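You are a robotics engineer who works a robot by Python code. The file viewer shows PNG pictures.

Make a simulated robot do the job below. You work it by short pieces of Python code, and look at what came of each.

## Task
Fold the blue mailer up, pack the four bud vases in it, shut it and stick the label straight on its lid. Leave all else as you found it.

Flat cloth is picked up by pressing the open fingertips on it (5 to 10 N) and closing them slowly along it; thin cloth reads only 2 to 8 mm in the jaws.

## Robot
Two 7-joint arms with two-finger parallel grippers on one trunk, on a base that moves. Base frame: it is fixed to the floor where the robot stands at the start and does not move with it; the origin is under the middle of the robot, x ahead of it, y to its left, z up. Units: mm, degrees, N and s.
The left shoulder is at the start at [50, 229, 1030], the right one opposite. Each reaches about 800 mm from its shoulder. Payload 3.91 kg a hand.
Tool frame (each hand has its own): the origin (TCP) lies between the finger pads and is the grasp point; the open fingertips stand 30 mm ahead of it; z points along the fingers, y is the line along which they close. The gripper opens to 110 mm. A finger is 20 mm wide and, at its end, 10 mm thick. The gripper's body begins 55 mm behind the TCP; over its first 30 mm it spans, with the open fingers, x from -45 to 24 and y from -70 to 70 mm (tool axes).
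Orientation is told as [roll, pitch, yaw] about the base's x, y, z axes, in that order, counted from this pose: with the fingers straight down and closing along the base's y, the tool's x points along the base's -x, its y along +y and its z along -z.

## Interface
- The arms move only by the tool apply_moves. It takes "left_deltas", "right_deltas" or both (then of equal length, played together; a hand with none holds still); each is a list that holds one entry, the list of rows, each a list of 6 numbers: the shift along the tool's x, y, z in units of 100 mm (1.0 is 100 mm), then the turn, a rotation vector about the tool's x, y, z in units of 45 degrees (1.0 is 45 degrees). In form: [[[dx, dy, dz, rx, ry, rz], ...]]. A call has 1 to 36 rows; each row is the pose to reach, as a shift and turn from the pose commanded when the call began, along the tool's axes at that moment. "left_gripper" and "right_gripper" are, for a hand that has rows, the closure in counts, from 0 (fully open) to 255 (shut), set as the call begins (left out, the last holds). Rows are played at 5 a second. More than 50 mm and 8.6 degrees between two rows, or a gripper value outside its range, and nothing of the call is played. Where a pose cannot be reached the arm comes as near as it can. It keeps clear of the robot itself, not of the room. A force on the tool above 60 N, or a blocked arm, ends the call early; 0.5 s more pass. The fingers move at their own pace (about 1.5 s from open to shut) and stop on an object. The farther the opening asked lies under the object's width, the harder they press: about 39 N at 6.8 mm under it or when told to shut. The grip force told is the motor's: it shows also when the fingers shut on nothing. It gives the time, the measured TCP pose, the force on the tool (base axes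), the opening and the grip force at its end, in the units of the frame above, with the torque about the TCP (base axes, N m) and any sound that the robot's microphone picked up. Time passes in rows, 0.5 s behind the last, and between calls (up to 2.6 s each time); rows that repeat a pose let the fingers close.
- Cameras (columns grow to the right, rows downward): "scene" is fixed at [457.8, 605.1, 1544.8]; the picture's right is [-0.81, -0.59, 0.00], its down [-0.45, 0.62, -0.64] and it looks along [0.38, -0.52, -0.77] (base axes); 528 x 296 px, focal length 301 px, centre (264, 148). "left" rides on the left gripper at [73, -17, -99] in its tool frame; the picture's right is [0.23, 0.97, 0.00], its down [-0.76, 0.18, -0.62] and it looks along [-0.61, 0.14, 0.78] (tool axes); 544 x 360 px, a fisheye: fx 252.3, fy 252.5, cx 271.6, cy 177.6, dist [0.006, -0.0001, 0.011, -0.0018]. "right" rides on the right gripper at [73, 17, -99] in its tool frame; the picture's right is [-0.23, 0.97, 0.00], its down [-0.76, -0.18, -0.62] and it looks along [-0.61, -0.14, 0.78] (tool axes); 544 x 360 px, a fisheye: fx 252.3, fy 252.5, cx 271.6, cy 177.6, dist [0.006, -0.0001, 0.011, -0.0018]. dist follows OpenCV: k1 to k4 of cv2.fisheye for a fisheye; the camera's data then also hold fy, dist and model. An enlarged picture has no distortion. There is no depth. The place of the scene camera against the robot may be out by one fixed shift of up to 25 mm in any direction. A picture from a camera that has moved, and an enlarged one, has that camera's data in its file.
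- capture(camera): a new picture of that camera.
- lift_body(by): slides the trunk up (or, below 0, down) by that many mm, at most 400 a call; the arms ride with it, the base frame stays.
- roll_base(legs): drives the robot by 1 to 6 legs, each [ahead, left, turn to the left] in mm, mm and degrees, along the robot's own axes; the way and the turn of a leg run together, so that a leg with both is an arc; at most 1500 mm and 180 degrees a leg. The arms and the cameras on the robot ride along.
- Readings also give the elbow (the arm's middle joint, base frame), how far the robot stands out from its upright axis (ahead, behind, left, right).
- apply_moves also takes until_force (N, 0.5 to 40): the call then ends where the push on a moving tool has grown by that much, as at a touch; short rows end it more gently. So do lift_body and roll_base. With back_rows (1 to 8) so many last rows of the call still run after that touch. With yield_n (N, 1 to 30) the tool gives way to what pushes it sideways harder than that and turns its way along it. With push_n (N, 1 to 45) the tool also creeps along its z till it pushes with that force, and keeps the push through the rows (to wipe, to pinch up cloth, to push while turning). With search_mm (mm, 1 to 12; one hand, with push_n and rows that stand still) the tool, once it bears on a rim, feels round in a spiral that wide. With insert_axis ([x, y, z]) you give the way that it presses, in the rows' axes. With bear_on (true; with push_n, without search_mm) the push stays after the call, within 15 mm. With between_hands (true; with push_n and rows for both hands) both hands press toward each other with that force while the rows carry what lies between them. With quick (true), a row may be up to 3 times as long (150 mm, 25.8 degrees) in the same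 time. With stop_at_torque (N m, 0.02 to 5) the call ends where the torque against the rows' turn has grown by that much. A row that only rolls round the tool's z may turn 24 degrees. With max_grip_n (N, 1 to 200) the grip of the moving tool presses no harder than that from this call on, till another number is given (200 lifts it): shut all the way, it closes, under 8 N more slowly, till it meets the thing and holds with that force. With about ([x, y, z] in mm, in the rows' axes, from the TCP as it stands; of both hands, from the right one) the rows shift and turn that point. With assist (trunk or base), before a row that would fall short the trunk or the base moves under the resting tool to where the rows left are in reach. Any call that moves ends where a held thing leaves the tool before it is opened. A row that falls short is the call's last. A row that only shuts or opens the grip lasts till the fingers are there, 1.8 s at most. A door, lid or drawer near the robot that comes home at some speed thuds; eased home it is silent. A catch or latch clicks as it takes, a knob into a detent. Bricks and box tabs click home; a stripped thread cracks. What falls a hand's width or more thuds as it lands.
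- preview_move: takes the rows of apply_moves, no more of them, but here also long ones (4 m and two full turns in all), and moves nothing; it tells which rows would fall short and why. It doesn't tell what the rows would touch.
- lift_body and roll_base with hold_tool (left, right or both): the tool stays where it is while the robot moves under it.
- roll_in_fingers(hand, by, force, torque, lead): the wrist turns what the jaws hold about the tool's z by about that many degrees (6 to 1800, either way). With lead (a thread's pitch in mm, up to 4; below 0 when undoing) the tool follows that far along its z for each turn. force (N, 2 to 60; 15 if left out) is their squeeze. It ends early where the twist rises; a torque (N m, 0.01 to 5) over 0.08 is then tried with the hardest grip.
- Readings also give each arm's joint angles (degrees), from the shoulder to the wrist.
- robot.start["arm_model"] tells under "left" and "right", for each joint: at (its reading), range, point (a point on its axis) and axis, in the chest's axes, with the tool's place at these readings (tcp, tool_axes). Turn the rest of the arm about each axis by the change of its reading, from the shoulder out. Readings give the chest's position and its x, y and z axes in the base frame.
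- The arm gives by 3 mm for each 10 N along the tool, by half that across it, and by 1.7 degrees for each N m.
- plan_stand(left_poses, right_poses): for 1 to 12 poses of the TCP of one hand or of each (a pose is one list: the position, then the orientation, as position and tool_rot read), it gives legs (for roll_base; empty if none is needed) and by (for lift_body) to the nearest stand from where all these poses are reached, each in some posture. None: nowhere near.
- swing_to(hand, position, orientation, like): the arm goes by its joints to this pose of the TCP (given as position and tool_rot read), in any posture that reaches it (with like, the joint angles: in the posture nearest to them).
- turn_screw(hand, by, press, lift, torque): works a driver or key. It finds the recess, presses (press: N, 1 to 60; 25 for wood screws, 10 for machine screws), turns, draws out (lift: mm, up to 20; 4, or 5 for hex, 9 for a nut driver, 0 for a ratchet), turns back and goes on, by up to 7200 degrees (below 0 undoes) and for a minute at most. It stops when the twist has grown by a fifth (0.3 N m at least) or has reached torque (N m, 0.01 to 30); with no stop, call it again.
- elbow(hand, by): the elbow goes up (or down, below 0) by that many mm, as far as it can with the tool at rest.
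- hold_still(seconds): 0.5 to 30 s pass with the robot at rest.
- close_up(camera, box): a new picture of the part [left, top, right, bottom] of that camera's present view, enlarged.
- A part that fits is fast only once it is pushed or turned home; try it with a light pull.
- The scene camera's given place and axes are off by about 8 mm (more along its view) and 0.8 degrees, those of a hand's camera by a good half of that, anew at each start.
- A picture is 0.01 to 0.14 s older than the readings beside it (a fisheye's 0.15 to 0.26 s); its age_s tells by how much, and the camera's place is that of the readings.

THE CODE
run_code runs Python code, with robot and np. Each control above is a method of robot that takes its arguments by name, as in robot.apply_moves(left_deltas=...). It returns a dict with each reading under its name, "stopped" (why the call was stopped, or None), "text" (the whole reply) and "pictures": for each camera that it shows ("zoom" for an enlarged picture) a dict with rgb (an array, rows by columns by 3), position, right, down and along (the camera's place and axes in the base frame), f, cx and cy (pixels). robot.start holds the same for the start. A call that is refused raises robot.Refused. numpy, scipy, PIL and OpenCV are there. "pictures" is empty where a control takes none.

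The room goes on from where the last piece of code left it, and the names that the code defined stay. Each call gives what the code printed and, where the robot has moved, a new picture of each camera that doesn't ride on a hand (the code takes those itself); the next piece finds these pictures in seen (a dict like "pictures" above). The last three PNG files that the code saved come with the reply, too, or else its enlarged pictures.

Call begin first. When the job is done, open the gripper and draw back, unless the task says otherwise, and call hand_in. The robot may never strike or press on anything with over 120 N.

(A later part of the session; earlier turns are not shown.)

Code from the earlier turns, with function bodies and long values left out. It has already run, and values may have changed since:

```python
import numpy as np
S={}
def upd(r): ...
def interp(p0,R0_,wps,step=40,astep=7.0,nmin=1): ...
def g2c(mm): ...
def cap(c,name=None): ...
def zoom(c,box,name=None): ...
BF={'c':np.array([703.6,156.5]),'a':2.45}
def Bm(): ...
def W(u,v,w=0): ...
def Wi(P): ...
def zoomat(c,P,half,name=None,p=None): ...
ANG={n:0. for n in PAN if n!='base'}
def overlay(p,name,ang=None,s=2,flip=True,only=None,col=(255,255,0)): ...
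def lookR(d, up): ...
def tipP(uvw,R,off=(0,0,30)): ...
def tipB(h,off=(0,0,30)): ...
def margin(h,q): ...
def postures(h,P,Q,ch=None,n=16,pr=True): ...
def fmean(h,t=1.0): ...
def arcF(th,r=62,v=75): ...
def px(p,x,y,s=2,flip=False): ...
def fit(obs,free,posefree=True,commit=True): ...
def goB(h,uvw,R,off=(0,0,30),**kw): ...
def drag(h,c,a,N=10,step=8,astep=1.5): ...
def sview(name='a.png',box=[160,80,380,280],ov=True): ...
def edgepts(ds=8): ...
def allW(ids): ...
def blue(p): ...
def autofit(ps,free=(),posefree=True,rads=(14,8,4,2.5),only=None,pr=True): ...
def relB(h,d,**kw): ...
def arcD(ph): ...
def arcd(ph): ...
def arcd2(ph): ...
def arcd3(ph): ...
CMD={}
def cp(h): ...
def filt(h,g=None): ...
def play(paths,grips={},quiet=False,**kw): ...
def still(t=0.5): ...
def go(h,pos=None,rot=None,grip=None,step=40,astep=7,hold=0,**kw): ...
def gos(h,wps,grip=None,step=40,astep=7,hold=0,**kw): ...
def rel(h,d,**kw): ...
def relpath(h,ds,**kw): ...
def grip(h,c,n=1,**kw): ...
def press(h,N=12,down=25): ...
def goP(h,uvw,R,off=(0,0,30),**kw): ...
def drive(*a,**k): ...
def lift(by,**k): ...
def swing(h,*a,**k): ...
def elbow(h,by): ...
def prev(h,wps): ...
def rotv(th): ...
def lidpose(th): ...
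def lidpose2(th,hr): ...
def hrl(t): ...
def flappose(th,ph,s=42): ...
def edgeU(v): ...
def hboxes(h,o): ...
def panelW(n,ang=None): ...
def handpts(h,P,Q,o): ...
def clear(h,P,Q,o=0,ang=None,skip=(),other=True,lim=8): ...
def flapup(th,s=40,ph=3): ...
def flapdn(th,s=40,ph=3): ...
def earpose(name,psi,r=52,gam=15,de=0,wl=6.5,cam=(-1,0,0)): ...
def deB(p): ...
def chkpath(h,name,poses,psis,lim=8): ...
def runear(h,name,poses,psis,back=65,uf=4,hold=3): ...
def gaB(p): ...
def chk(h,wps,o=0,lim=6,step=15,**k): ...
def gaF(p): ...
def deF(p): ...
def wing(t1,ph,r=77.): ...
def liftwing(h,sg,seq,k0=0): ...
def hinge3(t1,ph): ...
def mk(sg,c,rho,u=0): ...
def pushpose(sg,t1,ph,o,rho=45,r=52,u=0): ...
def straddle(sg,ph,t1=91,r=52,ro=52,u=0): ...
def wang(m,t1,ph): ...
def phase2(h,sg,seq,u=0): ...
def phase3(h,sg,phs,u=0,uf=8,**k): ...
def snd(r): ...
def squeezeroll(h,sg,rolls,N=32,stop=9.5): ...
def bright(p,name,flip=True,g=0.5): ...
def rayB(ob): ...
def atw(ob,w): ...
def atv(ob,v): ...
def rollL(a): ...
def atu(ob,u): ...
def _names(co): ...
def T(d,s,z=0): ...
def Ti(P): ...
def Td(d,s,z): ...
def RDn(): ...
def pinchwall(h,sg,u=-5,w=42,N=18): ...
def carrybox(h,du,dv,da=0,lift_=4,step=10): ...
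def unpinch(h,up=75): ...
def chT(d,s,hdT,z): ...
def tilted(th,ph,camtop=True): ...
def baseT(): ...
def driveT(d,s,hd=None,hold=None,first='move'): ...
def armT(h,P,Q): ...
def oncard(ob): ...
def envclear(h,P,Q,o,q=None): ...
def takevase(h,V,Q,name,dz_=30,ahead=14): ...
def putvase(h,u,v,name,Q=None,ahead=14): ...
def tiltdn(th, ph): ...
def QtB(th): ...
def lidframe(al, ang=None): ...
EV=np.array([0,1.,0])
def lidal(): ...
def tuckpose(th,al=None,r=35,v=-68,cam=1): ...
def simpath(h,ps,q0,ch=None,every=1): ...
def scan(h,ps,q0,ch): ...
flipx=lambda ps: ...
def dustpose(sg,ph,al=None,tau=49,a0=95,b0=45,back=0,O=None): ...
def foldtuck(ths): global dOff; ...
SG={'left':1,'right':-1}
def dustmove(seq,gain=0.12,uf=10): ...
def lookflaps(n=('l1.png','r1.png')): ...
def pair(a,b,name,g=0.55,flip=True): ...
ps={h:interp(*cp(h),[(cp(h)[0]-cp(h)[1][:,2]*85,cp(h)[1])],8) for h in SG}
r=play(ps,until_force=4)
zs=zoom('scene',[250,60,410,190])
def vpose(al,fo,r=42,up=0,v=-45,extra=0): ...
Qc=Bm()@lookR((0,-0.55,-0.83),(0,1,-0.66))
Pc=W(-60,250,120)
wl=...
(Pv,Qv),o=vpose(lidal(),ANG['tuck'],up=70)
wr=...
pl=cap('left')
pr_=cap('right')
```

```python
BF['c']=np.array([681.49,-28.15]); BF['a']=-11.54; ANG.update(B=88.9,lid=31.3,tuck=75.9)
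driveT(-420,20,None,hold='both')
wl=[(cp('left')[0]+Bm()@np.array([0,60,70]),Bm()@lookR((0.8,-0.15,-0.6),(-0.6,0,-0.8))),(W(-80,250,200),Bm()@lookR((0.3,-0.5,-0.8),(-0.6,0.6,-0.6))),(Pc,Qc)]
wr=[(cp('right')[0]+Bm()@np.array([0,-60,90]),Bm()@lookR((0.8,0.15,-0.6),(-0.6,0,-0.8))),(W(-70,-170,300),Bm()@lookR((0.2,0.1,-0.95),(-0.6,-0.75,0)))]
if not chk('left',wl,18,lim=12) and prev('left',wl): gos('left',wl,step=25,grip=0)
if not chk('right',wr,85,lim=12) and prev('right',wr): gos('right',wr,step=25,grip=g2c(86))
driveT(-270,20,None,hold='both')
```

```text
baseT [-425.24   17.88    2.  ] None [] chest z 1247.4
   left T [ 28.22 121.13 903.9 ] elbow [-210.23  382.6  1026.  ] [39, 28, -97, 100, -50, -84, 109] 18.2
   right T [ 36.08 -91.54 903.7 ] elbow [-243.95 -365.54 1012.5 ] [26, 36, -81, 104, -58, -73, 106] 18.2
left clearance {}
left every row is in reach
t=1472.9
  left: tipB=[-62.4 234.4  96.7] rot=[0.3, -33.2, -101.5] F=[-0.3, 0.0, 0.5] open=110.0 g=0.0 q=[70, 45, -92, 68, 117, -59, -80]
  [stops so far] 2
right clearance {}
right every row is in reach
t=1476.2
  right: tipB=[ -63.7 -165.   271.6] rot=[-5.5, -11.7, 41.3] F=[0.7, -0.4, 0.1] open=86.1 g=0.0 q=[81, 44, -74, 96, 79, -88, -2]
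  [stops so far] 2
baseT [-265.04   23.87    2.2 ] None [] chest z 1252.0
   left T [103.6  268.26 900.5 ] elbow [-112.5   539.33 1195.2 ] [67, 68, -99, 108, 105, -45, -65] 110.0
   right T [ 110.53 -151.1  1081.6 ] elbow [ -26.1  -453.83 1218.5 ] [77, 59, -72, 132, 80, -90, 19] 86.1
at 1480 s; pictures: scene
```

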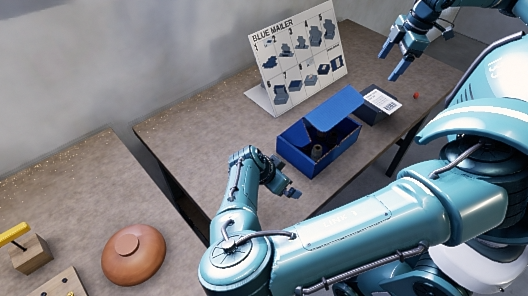

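```python
(Pv,Qv),o=vpose(lidal(),ANG['tuck'],up=65)
wr=[(Pv+np.array([0,0,15]),Qv),(Pv,Qv)]
if not chk('right',wr,86,lim=12) and prev('right',wr): gos('right',wr,step=20)
still(0.5); pl=cap('left'); pr_=cap('right'); zs=zoom('scene',[250,60,410,190])
autofit([pl,pr_],free=('lid','tuck','B'),rads=(5,3,2)); overlay(pl,'l1.png'); overlay(pr_,'r1.png'); print(lidal())
```

```text
right clearance {}
right every row is in reach
t=1482.0
  right: tipB=[ 16.5 -45.3 246.8] rot=[21.7, -0.1, 78.7] F=[-0.4, -0.4, -0.1] open=86.1 g=0.1 q=[85, 17, -86, 73, 103, -103, -32]
  [stops so far] 2
fit [683.42 -29.23] -10.57 {'lid': (34.0, 56), 'tuck': (69.4, 28), 'B': (88.1, 25)} n 385 med 0.06
32.10304596365873
at 1483 s; pictures: scene, l1.png, r1.png
```

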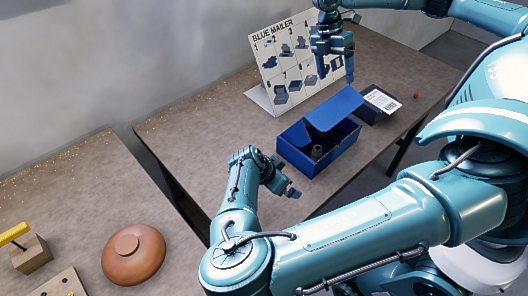

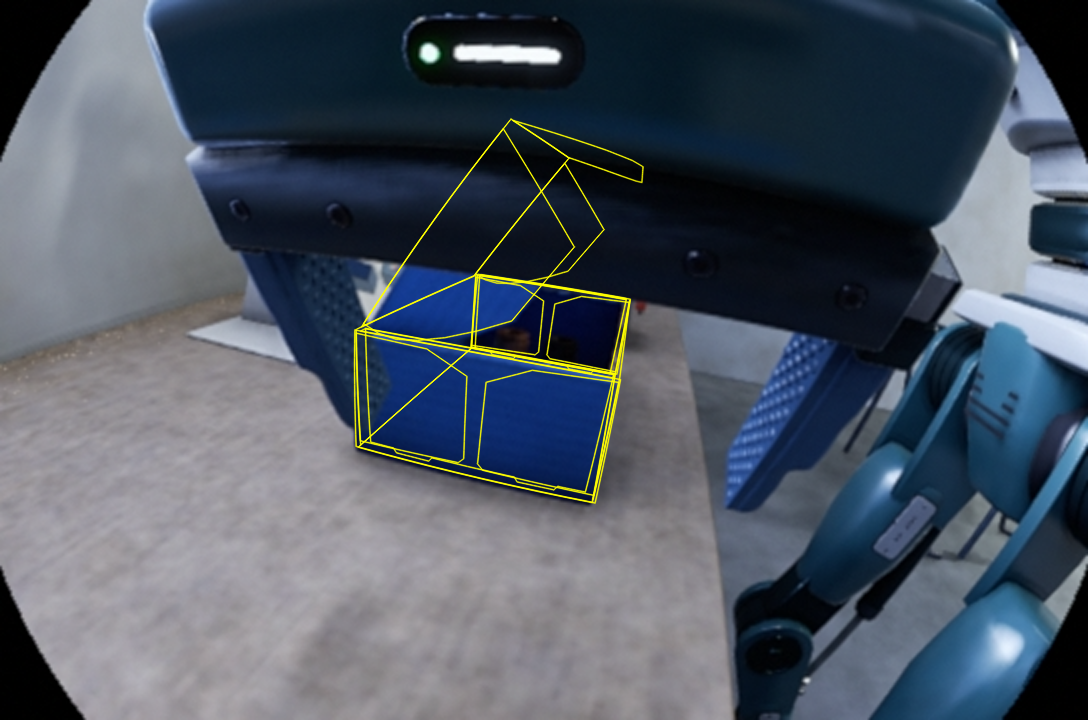

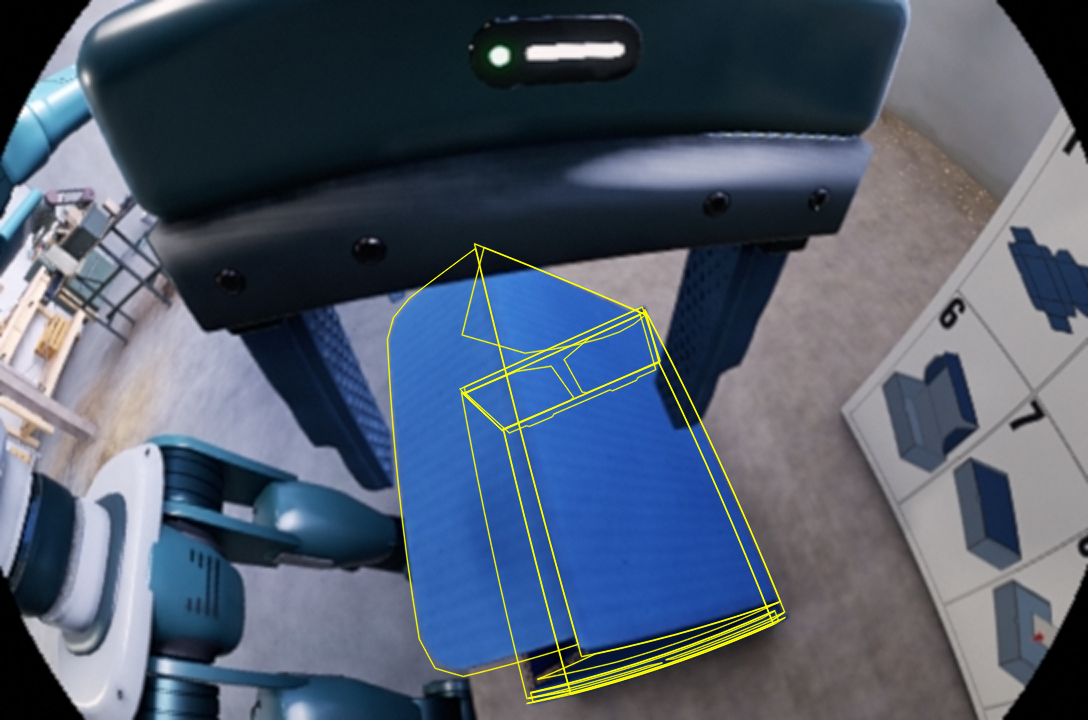

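```python
Qc=Bm()@lookR((0,-0.88,-0.47),(0,0.47,-0.88)); Pc=W(-70,225,150)
if not chk('left',[(Pc,Qc)],110,lim=15) and prev('left',[(Pc,Qc)]): gos('left',[(Pc,Qc)],step=20)
still(0.5); pl=cap('left'); pr_=cap('right')
autofit([pl,pr_],free=('lid','tuck','B'),rads=(8,5,3,2)); overlay(pl,'l1.png',only=['lid','tuck','L','F','dL','B']); overlay(pr_,'r1.png',only=['lid','tuck','R','F','dR','B']); print(lidal())
```

```text
left clearance {}
left every row is in reach
t=1484.7
  left: tipB=[-72.9 196.9 136.7] rot=[0.2, -62.1, -100.9] F=[-0.2, -0.2, 0.1] open=110.0 g=0.1 q=[49, 70, -85, 103, 146, -44, -104]
  [stops so far] 2
fit [683.64 -28.98] -10.85 {'lid': (34.1, 61), 'tuck': (69.3, 33), 'B': (88.3, 26)} n 424 med 0.25
32.35682762768971
at 1485 s; pictures: scene, l1.png, r1.png
```

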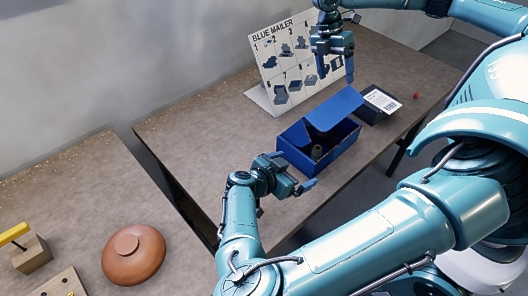

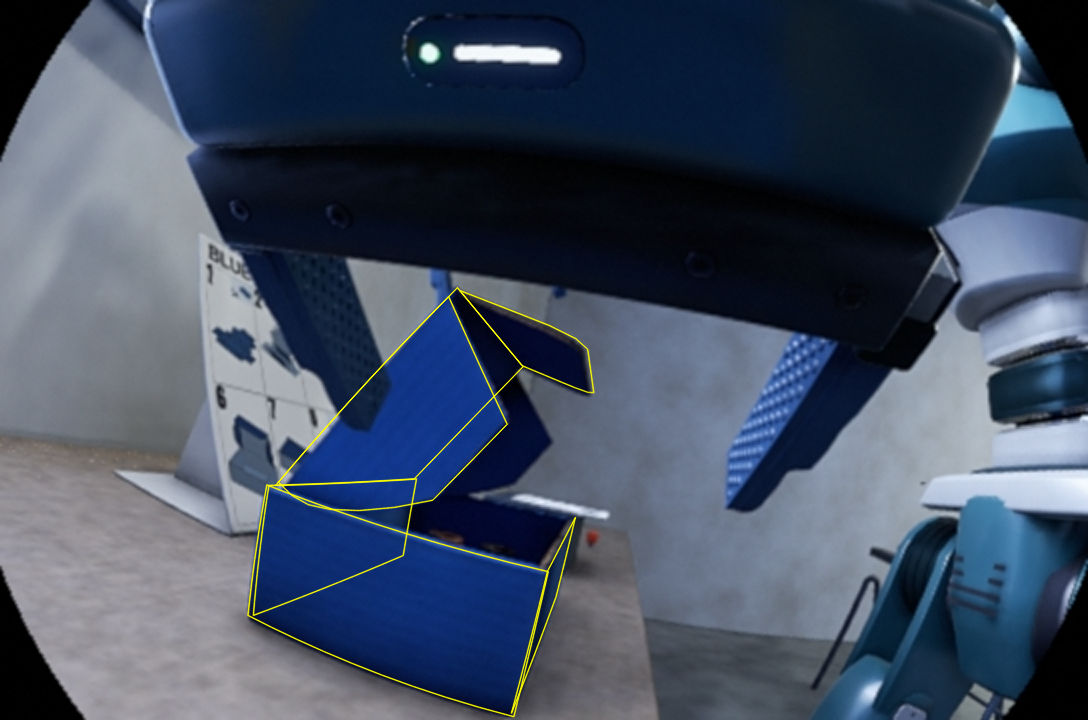

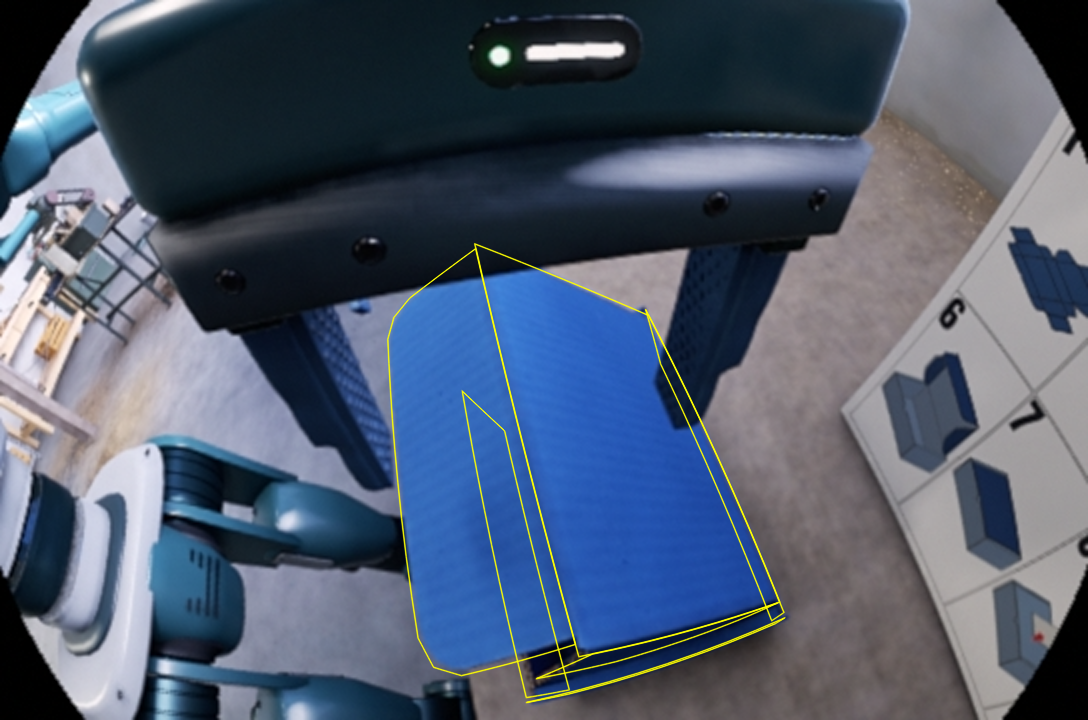

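```python
VS=[lidal(),ANG['tuck']]
(Pv,Qv),o=vpose(*VS,up=14,v=0); gos('right',[vpose(*VS,up=45,v=0)[0],(Pv,Qv)],grip=g2c(o),step=10,hold=2,quiet=True); still(0.5); print(o,S['right_opening'])
r=gos('right',[vpose(*VS,up=-1,v=0)[0]],step=2,until_force=2.5,quiet=True); print(r['stopped'],Bm().T@fmean('right',0.5))
def vlook(name='l1.png',fit=True):
    p=cap('left')
    if fit: autofit([p],free=('lid','tuck'),rads=(6,4,2.5))
    overlay(p,name,only=['lid','tuck','L','F','dL','B']); return p
def vstep(al,fo,uf=7,under=0.6):
    ps=[vpose(VS[0]+(al-VS[0])*k,VS[1]+(fo-VS[1])*k,v=0) for k in np.linspace(0,1,max(3,int(abs(al-VS[0])/1.2)+1))[1:]]
    o=ps[-1][1]; g=g2c(o-under) if abs(fo-VS[1])>1 else None
    r=play({'right':[p_[0] for p_ in ps]+[ps[-1][0]]},{'right':g},quiet=True,until_force=uf); s1=snd(r); r2=still(0.5); VS[:]=[al,fo]
    print(al,fo,'F',(Bm().T@np.array(r2['right_mean force'])).round(1),'o',round(o,1),S['right_opening'],'g',S['right_grasp_force'],r['stopped'] or '',s1,snd(r2)); return not r['stopped']
BF0={'c':BF['c'].copy(),'a':BF['a']}
ok=vstep(34,78) and vstep(36,86)
ANG.update(lid=VS[0]+90-ANG['B'],tuck=VS[1]); vlook(); print(lidal())
```

```text
70.41625951774843 70.4
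None [0.55 0.55 0.45]
34 78 F [-0.4  1.   1. ] o 66.7 66.2 g 0.8  [] []
36 86 F [-0.2  0.1  1.8] o 63.0 62.4 g 0.8  [] []
fit [684.72 -26.67] -11.08 {'lid': (41.7, 10), 'tuck': (85.7, 5)} n 231 med 0.79
39.959864927517174
at 1494 s; pictures: scene, l1.png
```

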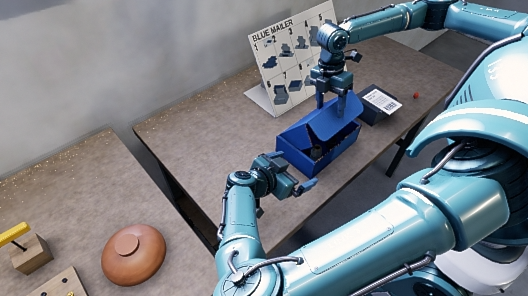

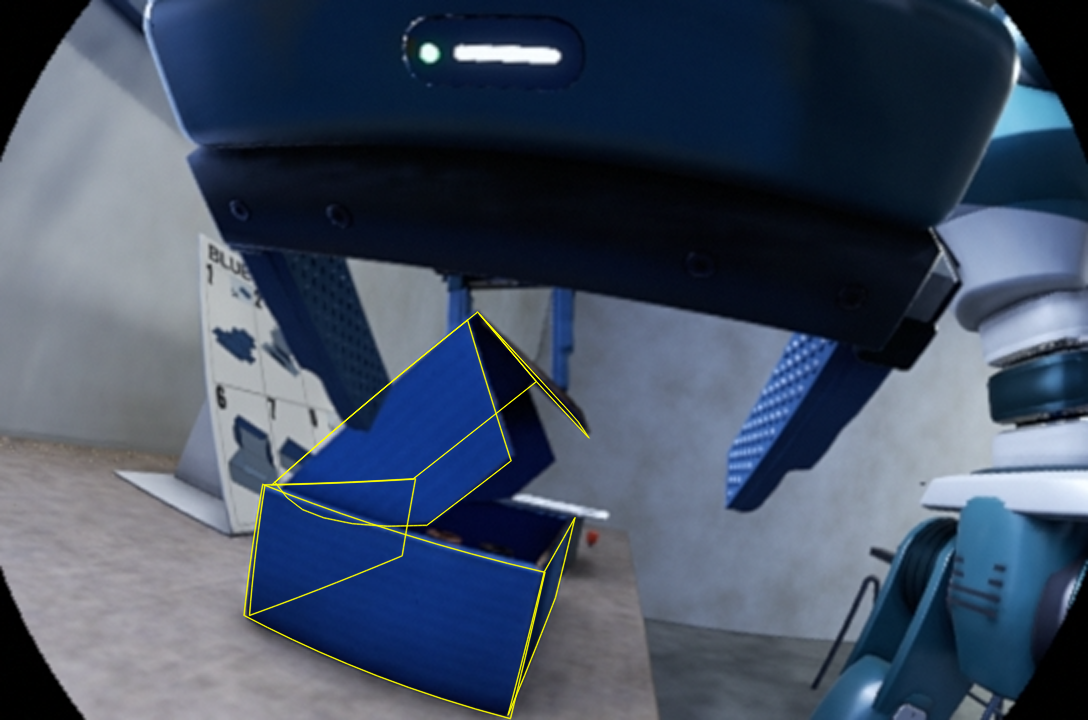

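```python
BF['c']=BF0['c'].copy(); BF['a']=BF0['a']
zl=zoomat('left',W(-10,100,130),85); pr_=cap('right')
autofit([zl,pr_],free=('lid','tuck'),rads=(14,8,4,2.5)); overlay(zl,'l1.png',only=['lid','tuck','L','F','dL','B']); overlay(pr_,'r1.png',only=['lid','tuck','R','F','dR','B']); print(lidal(),tipB('right'))
```

```text
fit [683.27 -32.88] -10.38 {'lid': (39.6, 43), 'tuck': (86.8, 5)} n 198 med 0.48
37.90550949866309 [-16.98   3.75 172.46]
at 1494 s; pictures: l1.png, r1.png
```

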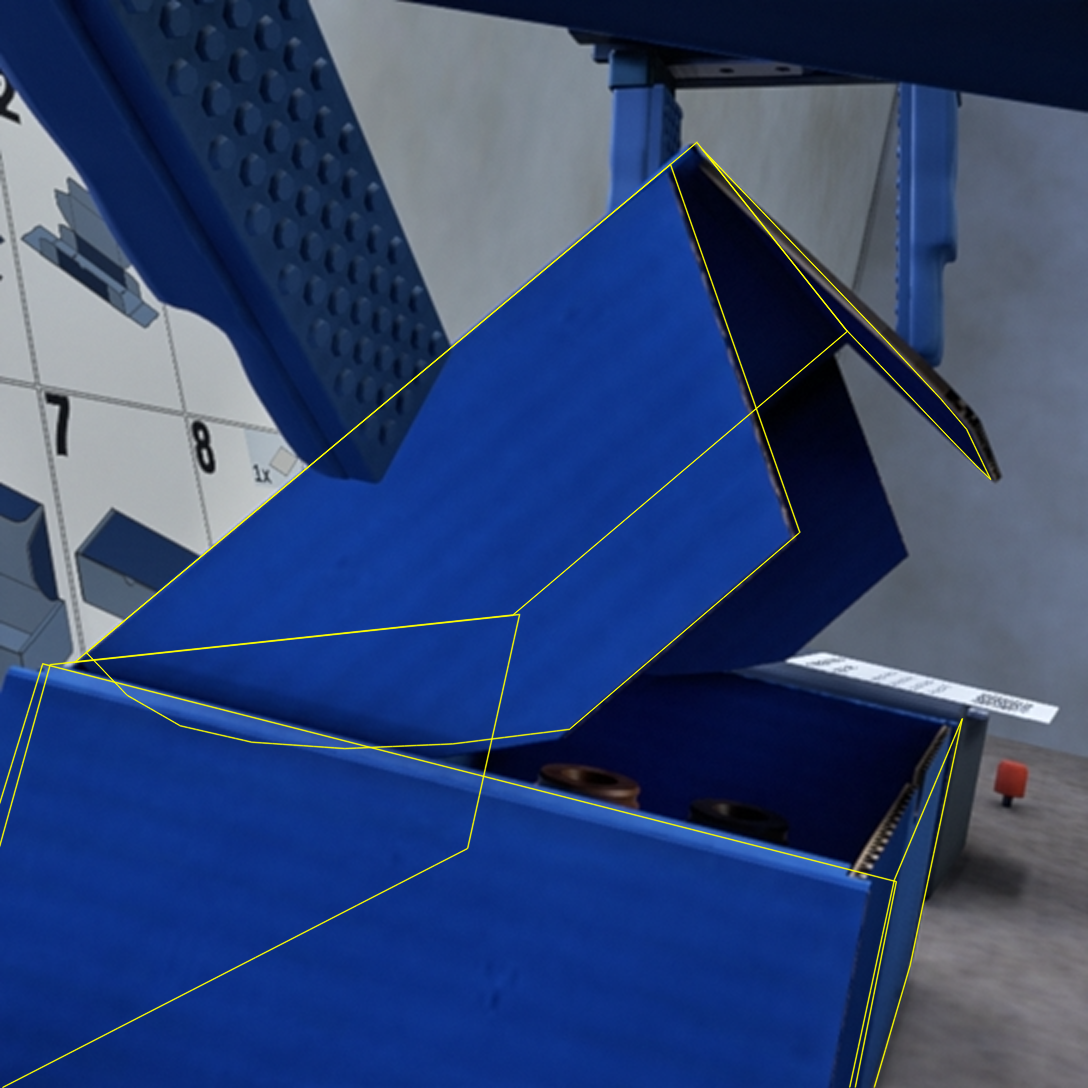

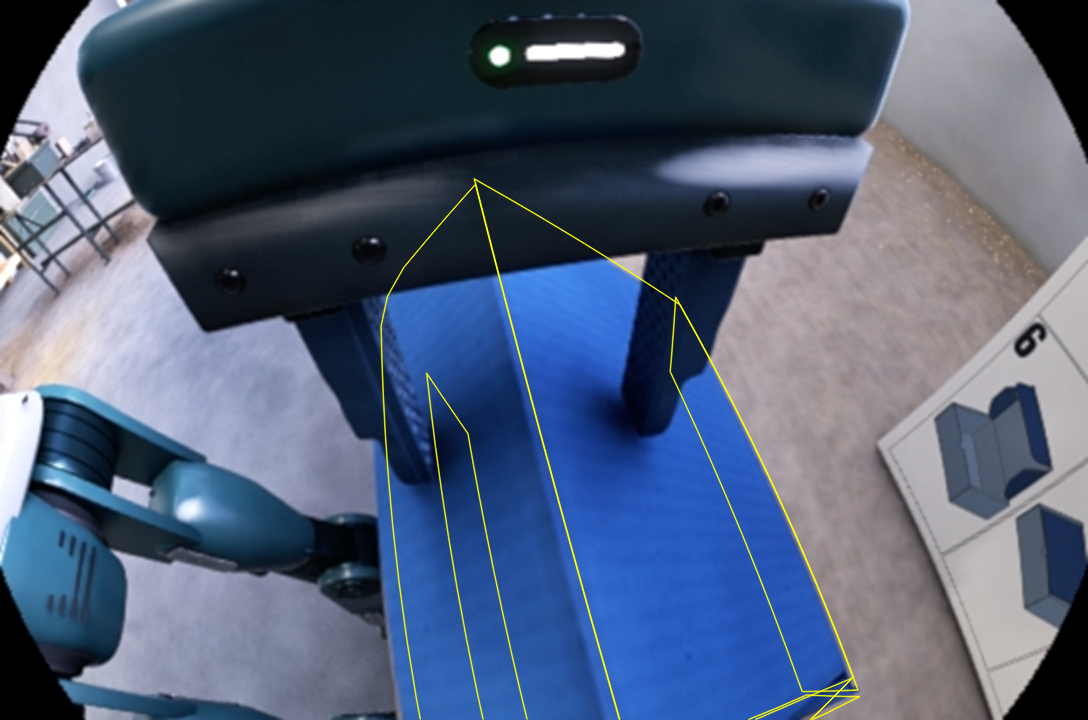

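```python
BF['c']=BF0['c']+(Bm()@np.array([1.5,0,0]))[:2]; BF['a']=BF0['a']
ok=vstep(40,93) and vstep(44,100) and vstep(48,107)
ANG.update(lid=VS[0]+90-ANG['B'],tuck=VS[1])
zl=zoomat('left',W(-10,100,115),85); overlay(zl,'l1.png',only=['lid','tuck','L','F','dL','B']); pr_=cap('right'); overlay(pr_,'r1.png',only=['lid','tuck','R','F','dR','B']);
```

```text
40 93 F [-0.8  0.3  2.2] o 59.5 59.3 g 0.8  [] []
44 100 F [-0.5 -0.3  2.1] o 55.8 53.3 g 1.5  [] []
48 107 F [-0.7  0.3  2.4] o 51.8 51.6 g 1.3  [] []
at 1500 s; pictures: scene, l1.png, r1.png
```

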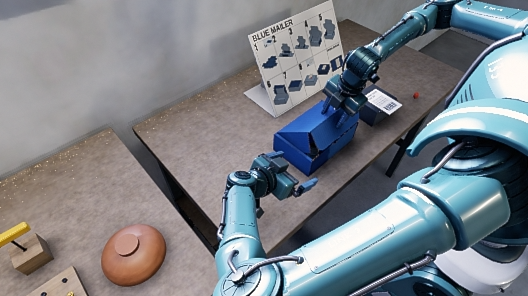

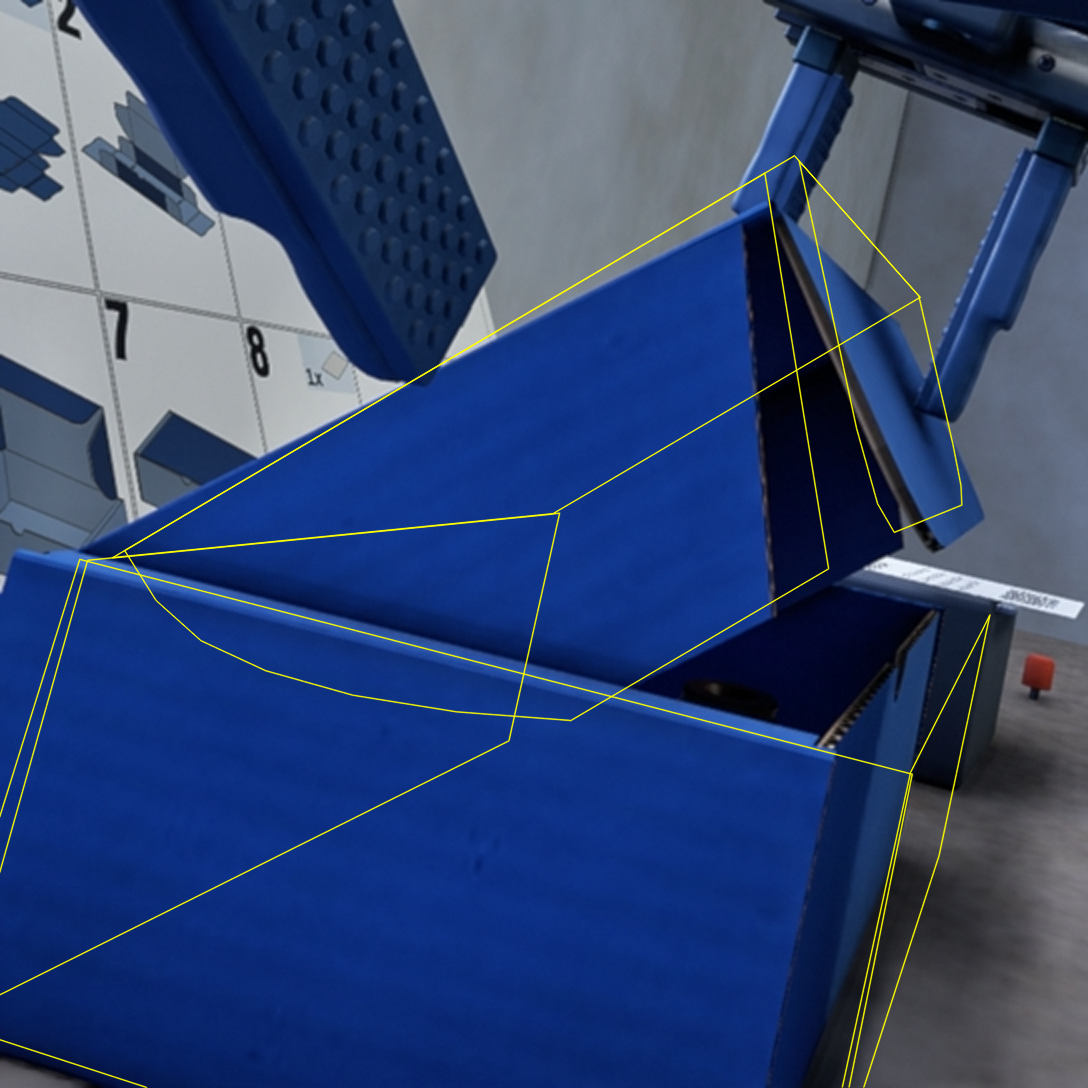

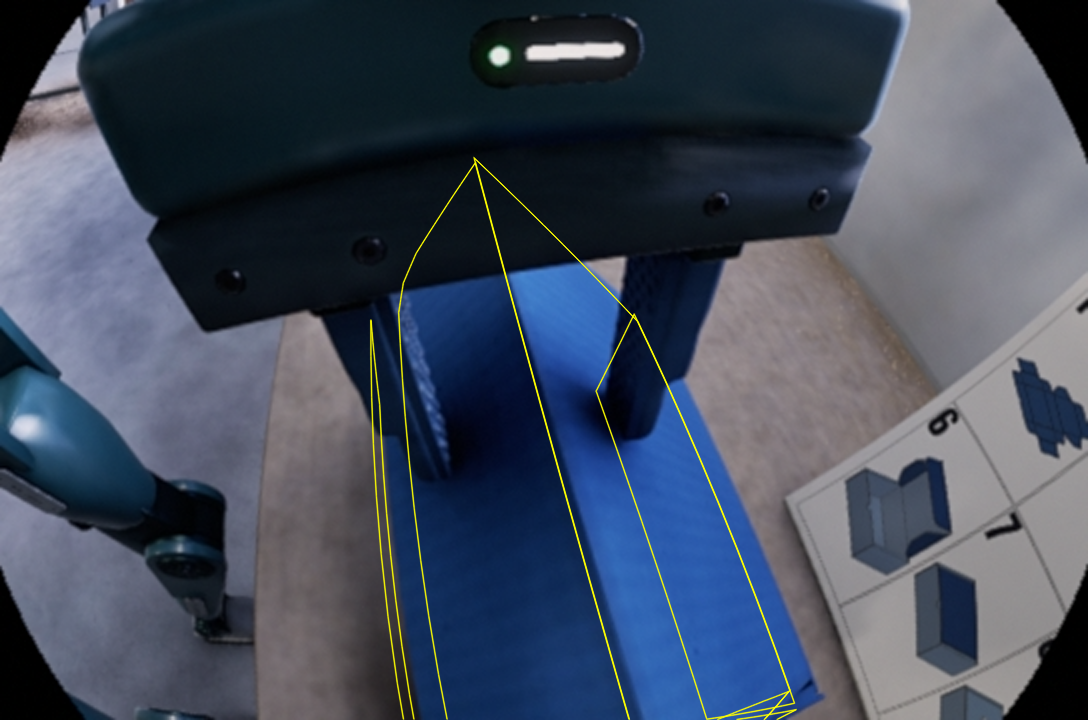

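```python
BF['c']=BF0['c']+(Bm()@np.array([14,0,0]))[:2]; ANG.update(lid=54+90-ANG['B'],tuck=90)
pl=cap('left'); zs=zoom('scene',[250,70,390,190])
autofit([pl,zs],free=('lid','tuck'),rads=(8,5,3,2)); print(lidal(),tipB('right'))
overlay(zl,'l1.png',only=['lid','tuck','L','F','dL','B']); overlay(zs,'z1.png',flip=False,only=['lid','tuck','L','F','dL','B']);
```

```text
fit [697.63 -30.22] -10.32 {'lid': (55.4, 74), 'tuck': (87.9, 74)} n 463 med 0.1
53.66090091326092 [-37.52  -3.46 147.5 ]
at 1500 s; pictures: l1.png, z1.png
```

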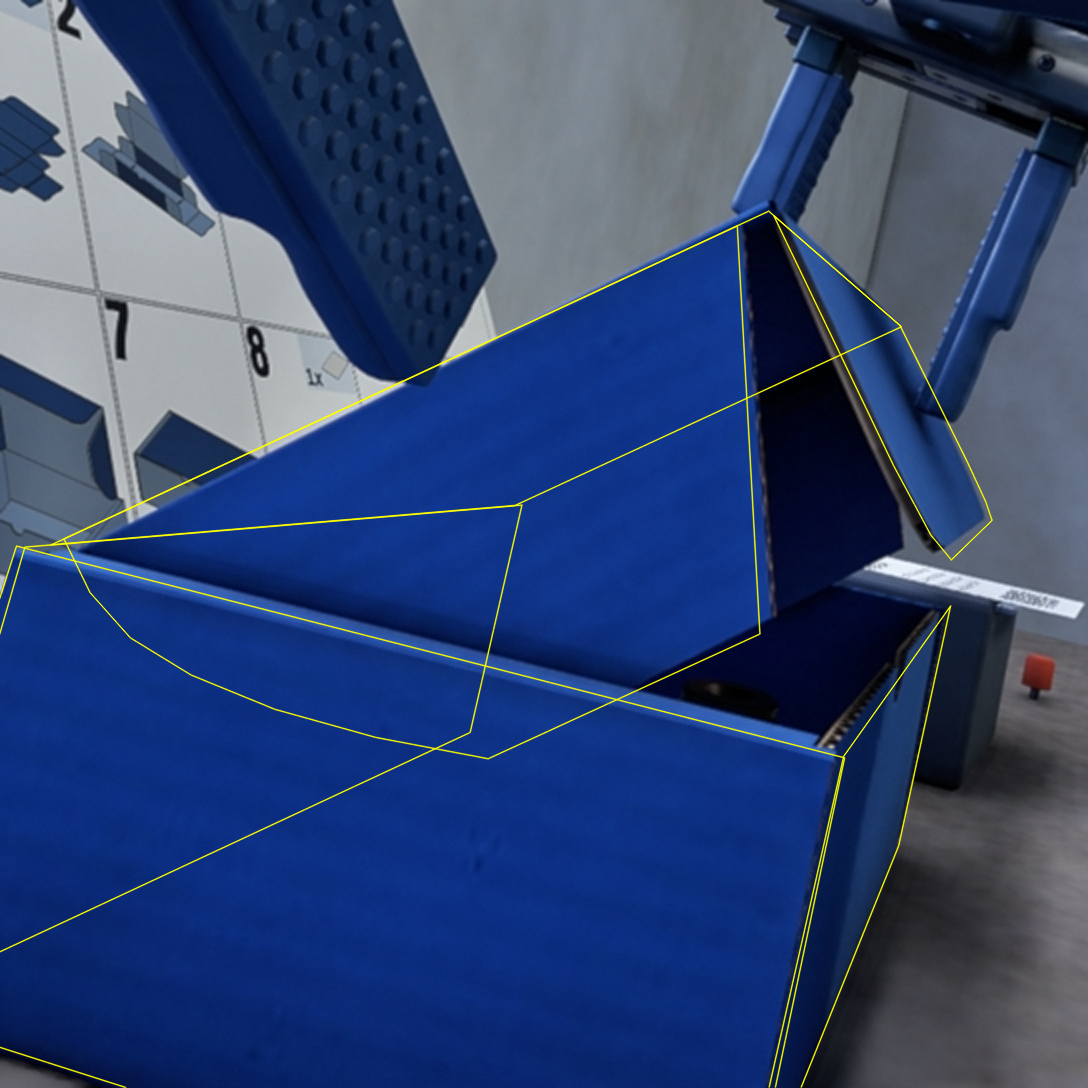

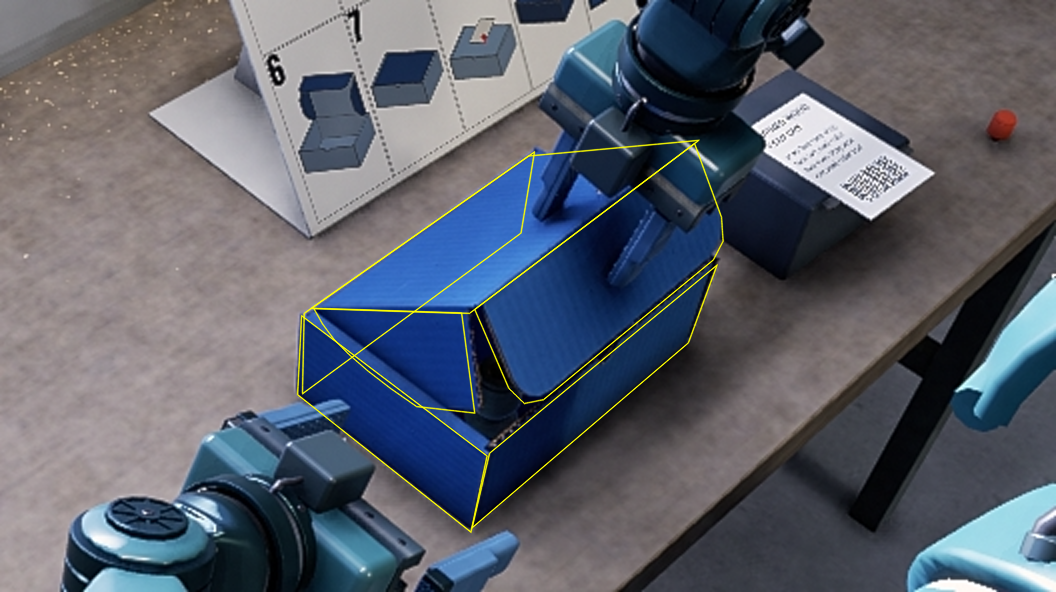

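```python
r=upd(robot.lift_body(by=-110,hold_tool='both')); CMD.clear(); print(r['stopped'],S['chest position'],tipB('right'))
Qb_=Bm()@lookR((-0.2,-0.55,-0.81),(0,0.83,-0.56))
wl=[(W(0,240,150),Bm()@lookR((-0.1,-0.7,-0.7),(0,0.7,-0.7))),(tipP((115,150,90),Qb_),Qb_),(tipP((110,5,60),Qb_),Qb_),(tipP((100,0,42),Qb_),Qb_)]
w=chk('left',wl,0,lim=12)
for P_,Q_ in wl: print(envclear('left',P_,Q_,0))
if prev('left',wl):
    grip('left',255,8,max_grip_n=20); print(S['left_opening'])
    if S['left_opening']>3: grip('left',255,8)
    gos('left',wl[:2],step=20,quiet=True); r=gos('left',wl[2:],step=8,until_force=3); still(0.5); cap('left','l1.png')
```

```text
None [256.8, 80.3, 1142.9] [-37.04  -3.61 147.31]
left clearance {'B:fin-': 10.1, 'lid:fin-': 11.2, 'lid:body': 6.2}
{'ik': 0.0}
{'ik': 0.1}
{'ik': 0.0}
{'table': 35, 'ik': 0.2}
left every row is in reach
0.0
t=1518.9
  left: tipB=[99.3  0.5 41.3] rot=[-11.8, -34.1, -100.1] F=[0.3, 0.4, -0.1] open=0.0 g=27.8 q=[76, 10, -90, 46, 118, -70, -66]
  [stops so far] 2
at 1519 s; pictures: scene, l1.png
```

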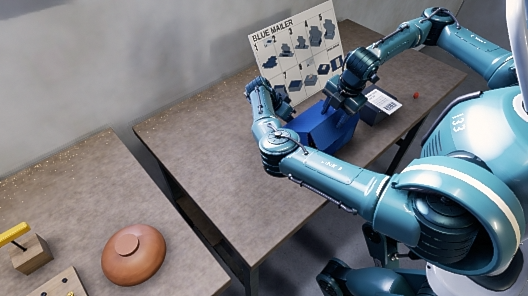

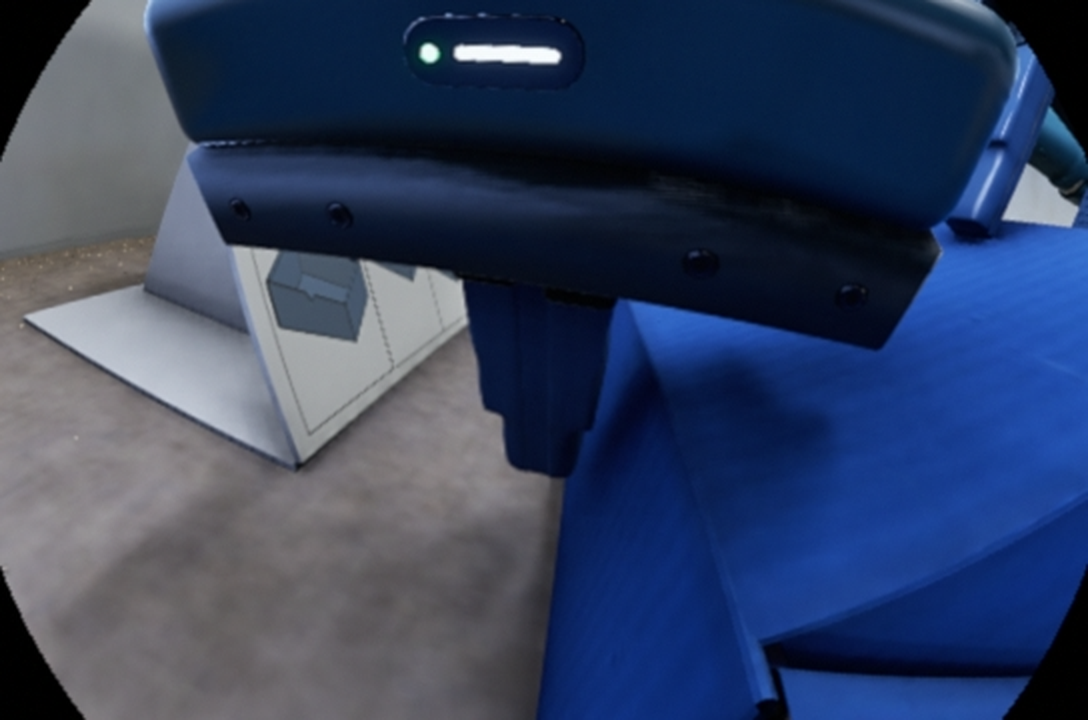

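```python
for zz,w_ in [((-0.2,-0.55,-0.81),42),((-0.2,-0.55,-0.81),55),((-0.3,-0.45,-0.84),55),((-0.3,-0.45,-0.84),62)]:
    Q_=Bm()@lookR(zz,(0,0.83,-0.56)); P_=tipP((87,0,w_),Q_)
    print(zz,w_,clear('left',P_,Q_,0,{**ANG,'lid':52+90-ANG['B']},lim=22),envclear('left',P_,Q_,0),armT('left',P_,Q_)[0])
```

```text
(-0.2, -0.55, -0.81) 42 {'B:tip+': np.float64(9.4), 'B:tip-': np.float64(0.0), 'B:fin+': np.float64(13.8), 'B:fin-': np.float64(0.0), 'B:body': np.float64(21.9), 'lid:tip+': np.float64(17.7), 'lid:tip-': np.float64(10.6), 'lid:fin+': np.float64(15.5), 'lid:fin-': np.float64(0.0), 'lid:body': np.float64(0.0)} {'table': 35, 'ik': 0.0} [ 76.  13. -91.  53. 117. -68. -62.]
(-0.2, -0.55, -0.81) 55 {'B:tip+': np.float64(8.9), 'B:tip-': np.float64(0.0), 'B:fin+': np.float64(13.4), 'B:fin-': np.float64(0.0), 'lid:tip+': np.float64(12.6), 'lid:tip-': np.float64(2.7), 'lid:fin+': np.float64(13.4), 'lid:fin-': np.float64(0.0), 'lid:body': np.float64(7.2)} {'ik': 0.0} [ 77.  14. -91.  54. 117. -69. -61.]
(-0.3, -0.45, -0.84) 55 {'B:tip+': np.float64(8.8), 'B:tip-': np.float64(0.0), 'B:fin+': np.float64(15.6), 'B:fin-': np.float64(0.0), 'lid:tip+': np.float64(14.2), 'lid:tip-': np.float64(4.5), 'lid:fin+': np.float64(15.6), 'lid:fin-': np.float64(0.0)} {'ik': 0.0} [ 79.   5. -92.  40. 118. -79. -66.]
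(-0.3, -0.45, -0.84) 62 {'B:tip+': np.float64(8.5), 'B:tip-': np.float64(0.0), 'B:fin+': np.float64(16.0), 'B:fin-': np.float64(2.1), 'lid:tip+': np.float64(11.9), 'lid:tip-': np.float64(2.1), 'lid:fin+': np.float64(16.0), 'lid:fin-': np.float64(2.2)} {'ik': 0.0} [ 79.   6. -92.  41. 118. -80. -65.]
at 1519 s; pictures: none, as the robot has not moved
```

```python
Qb_=Bm()@lookR((-0.3,-0.45,-0.84),(0,0.83,-0.56))
gos('left',[(tipP((100,0,58),Qb_),Qb_)],step=6,astep=3,quiet=True,until_force=4); still(0.5)
r=gos('left',[(tipP((87,0,58),Qb_),Qb_)],step=1,until_force=1.5,quiet=True); r2=still(0.5); print(r['stopped'],tipB('left'),(Bm().T@np.array(r2['left_mean force'])).round(1),(Bm().T@np.array(r2['right_mean force'])).round(1))
RV=[33]
def vstep(al,fo,uf=9,under=0.4,force_grip=False):
    ps=[vpose(VS[0]+(al-VS[0])*k,VS[1]+(fo-VS[1])*k,r=RV[0],v=-3) for k in np.linspace(0,1,max(3,int(abs(al-VS[0])/1.2)+1))[1:]]
    o=ps[-1][1]; g=g2c(o-under) if abs(fo-VS[1])>1 or force_grip else None
    r=play({'right':[p_[0] for p_ in ps]+[ps[-1][0]]},{'right':g},quiet=True,until_force=uf); s1=snd(r); r2=still(0.5); VS[:]=[al,fo]
    print(al,fo,'F',(Bm().T@np.array(r2['right_mean force'])).round(1),'L',(Bm().T@np.array(r2['left_mean force'])).round(1),'o',round(o,1),S['right_opening'],'g',S['right_grasp_force'],r['stopped'] or '',s1,snd(r2)); return not r['stopped']
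print(tipB('right'),Wi(vpose(53.7,88,r=33,v=-3)[0][0]+vpose(53.7,88,r=33,v=-3)[0][1][:,2]*30))
VS=[53.7,88]
ok=vstep(53,97) and vstep(53,107)
ANG.update(lid=VS[0]+90-ANG['B'],tuck=VS[1])
pr_=cap('right'); overlay(pr_,'r1.png',only=['lid','tuck','R','F']); zs=zoom('scene',[290,100,380,180]); overlay(zs,'z1.png',flip=False,only=['lid','tuck','F']);
```

```text
stopped in row 11 (left hand): the force on the tool changed by as much as was asked; the commanded pose now lies on the row's line, as far along as the tool got [91.8   1.77 57.07] [1.  0.  0.1] [-1.7 -0.2  1. ]
[-39.17  -3.66 147.09] [-39.02  -3.   146.19]
53 97 F [-2.1 -0.   2.3] L [ 0.9  0.2 -0. ] o 45.5 47.6 g 0.8  [] []
53 107 F [-4.  -1.3  2.5] L [ 2.5  0.6 -0.2] o 41.1 41.5 g 1.2  [] []
at 1527 s; pictures: scene, r1.png, z1.png
```

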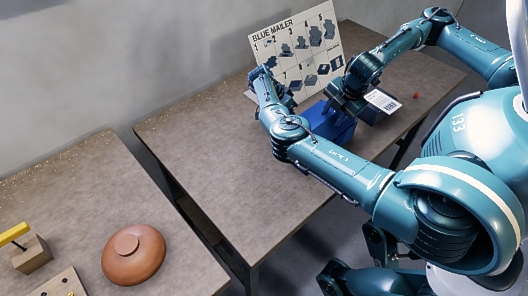

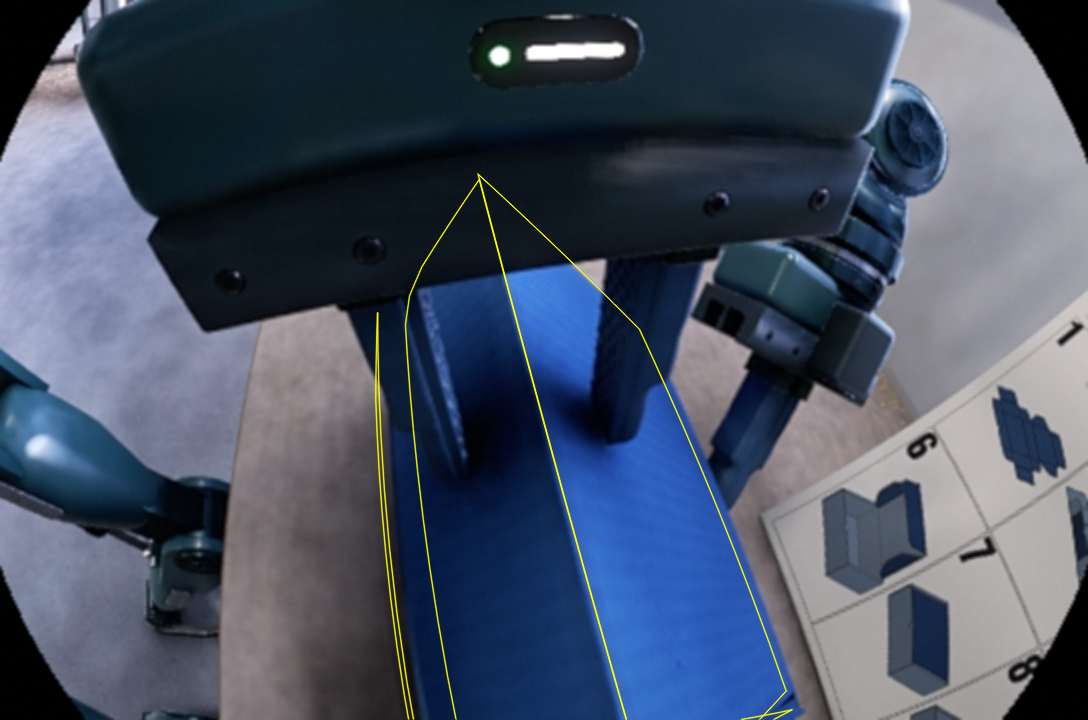

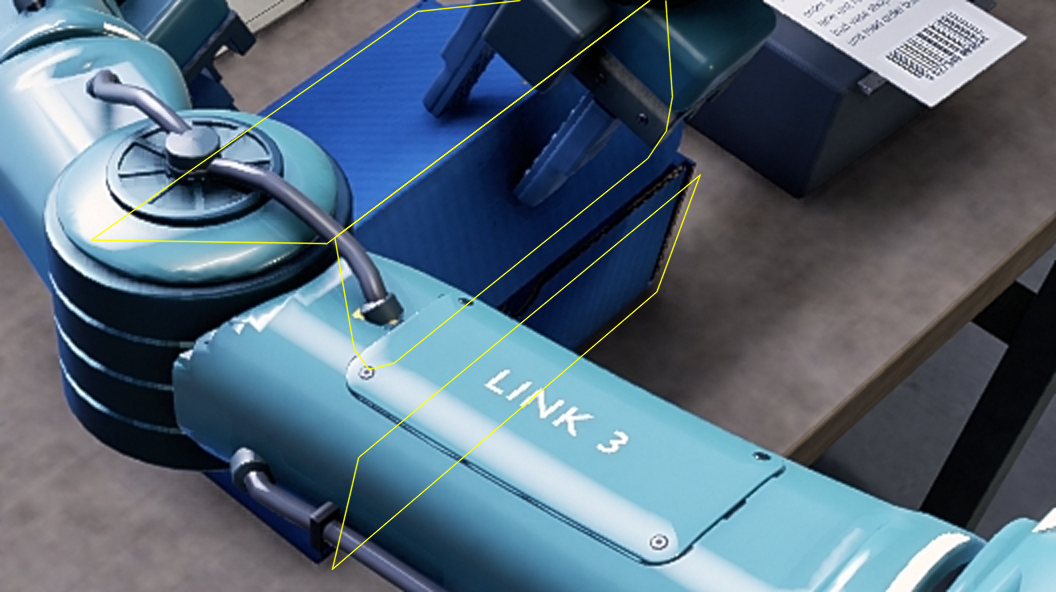

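```python
BF['c']=BF['c']+(Bm()@np.array([4.5,0,0]))[:2]
ANG.update(lid=55.5+90-ANG['B'],tuck=97)
overlay(zs,'z1.png',flip=False,only=['lid','tuck','F'])
zr=zoomat('right',W(-72,-70,90),45); bright(zr,'z2.png'); overlay(zr,'z3.png',only=['tuck','F']); print(tipB('right'),tipB('left'))
```

```text
[-40.15  -2.14 144.48] [87.73  1.93 57.26]
at 1527 s; pictures: z1.png, z2.png, z3.png
```

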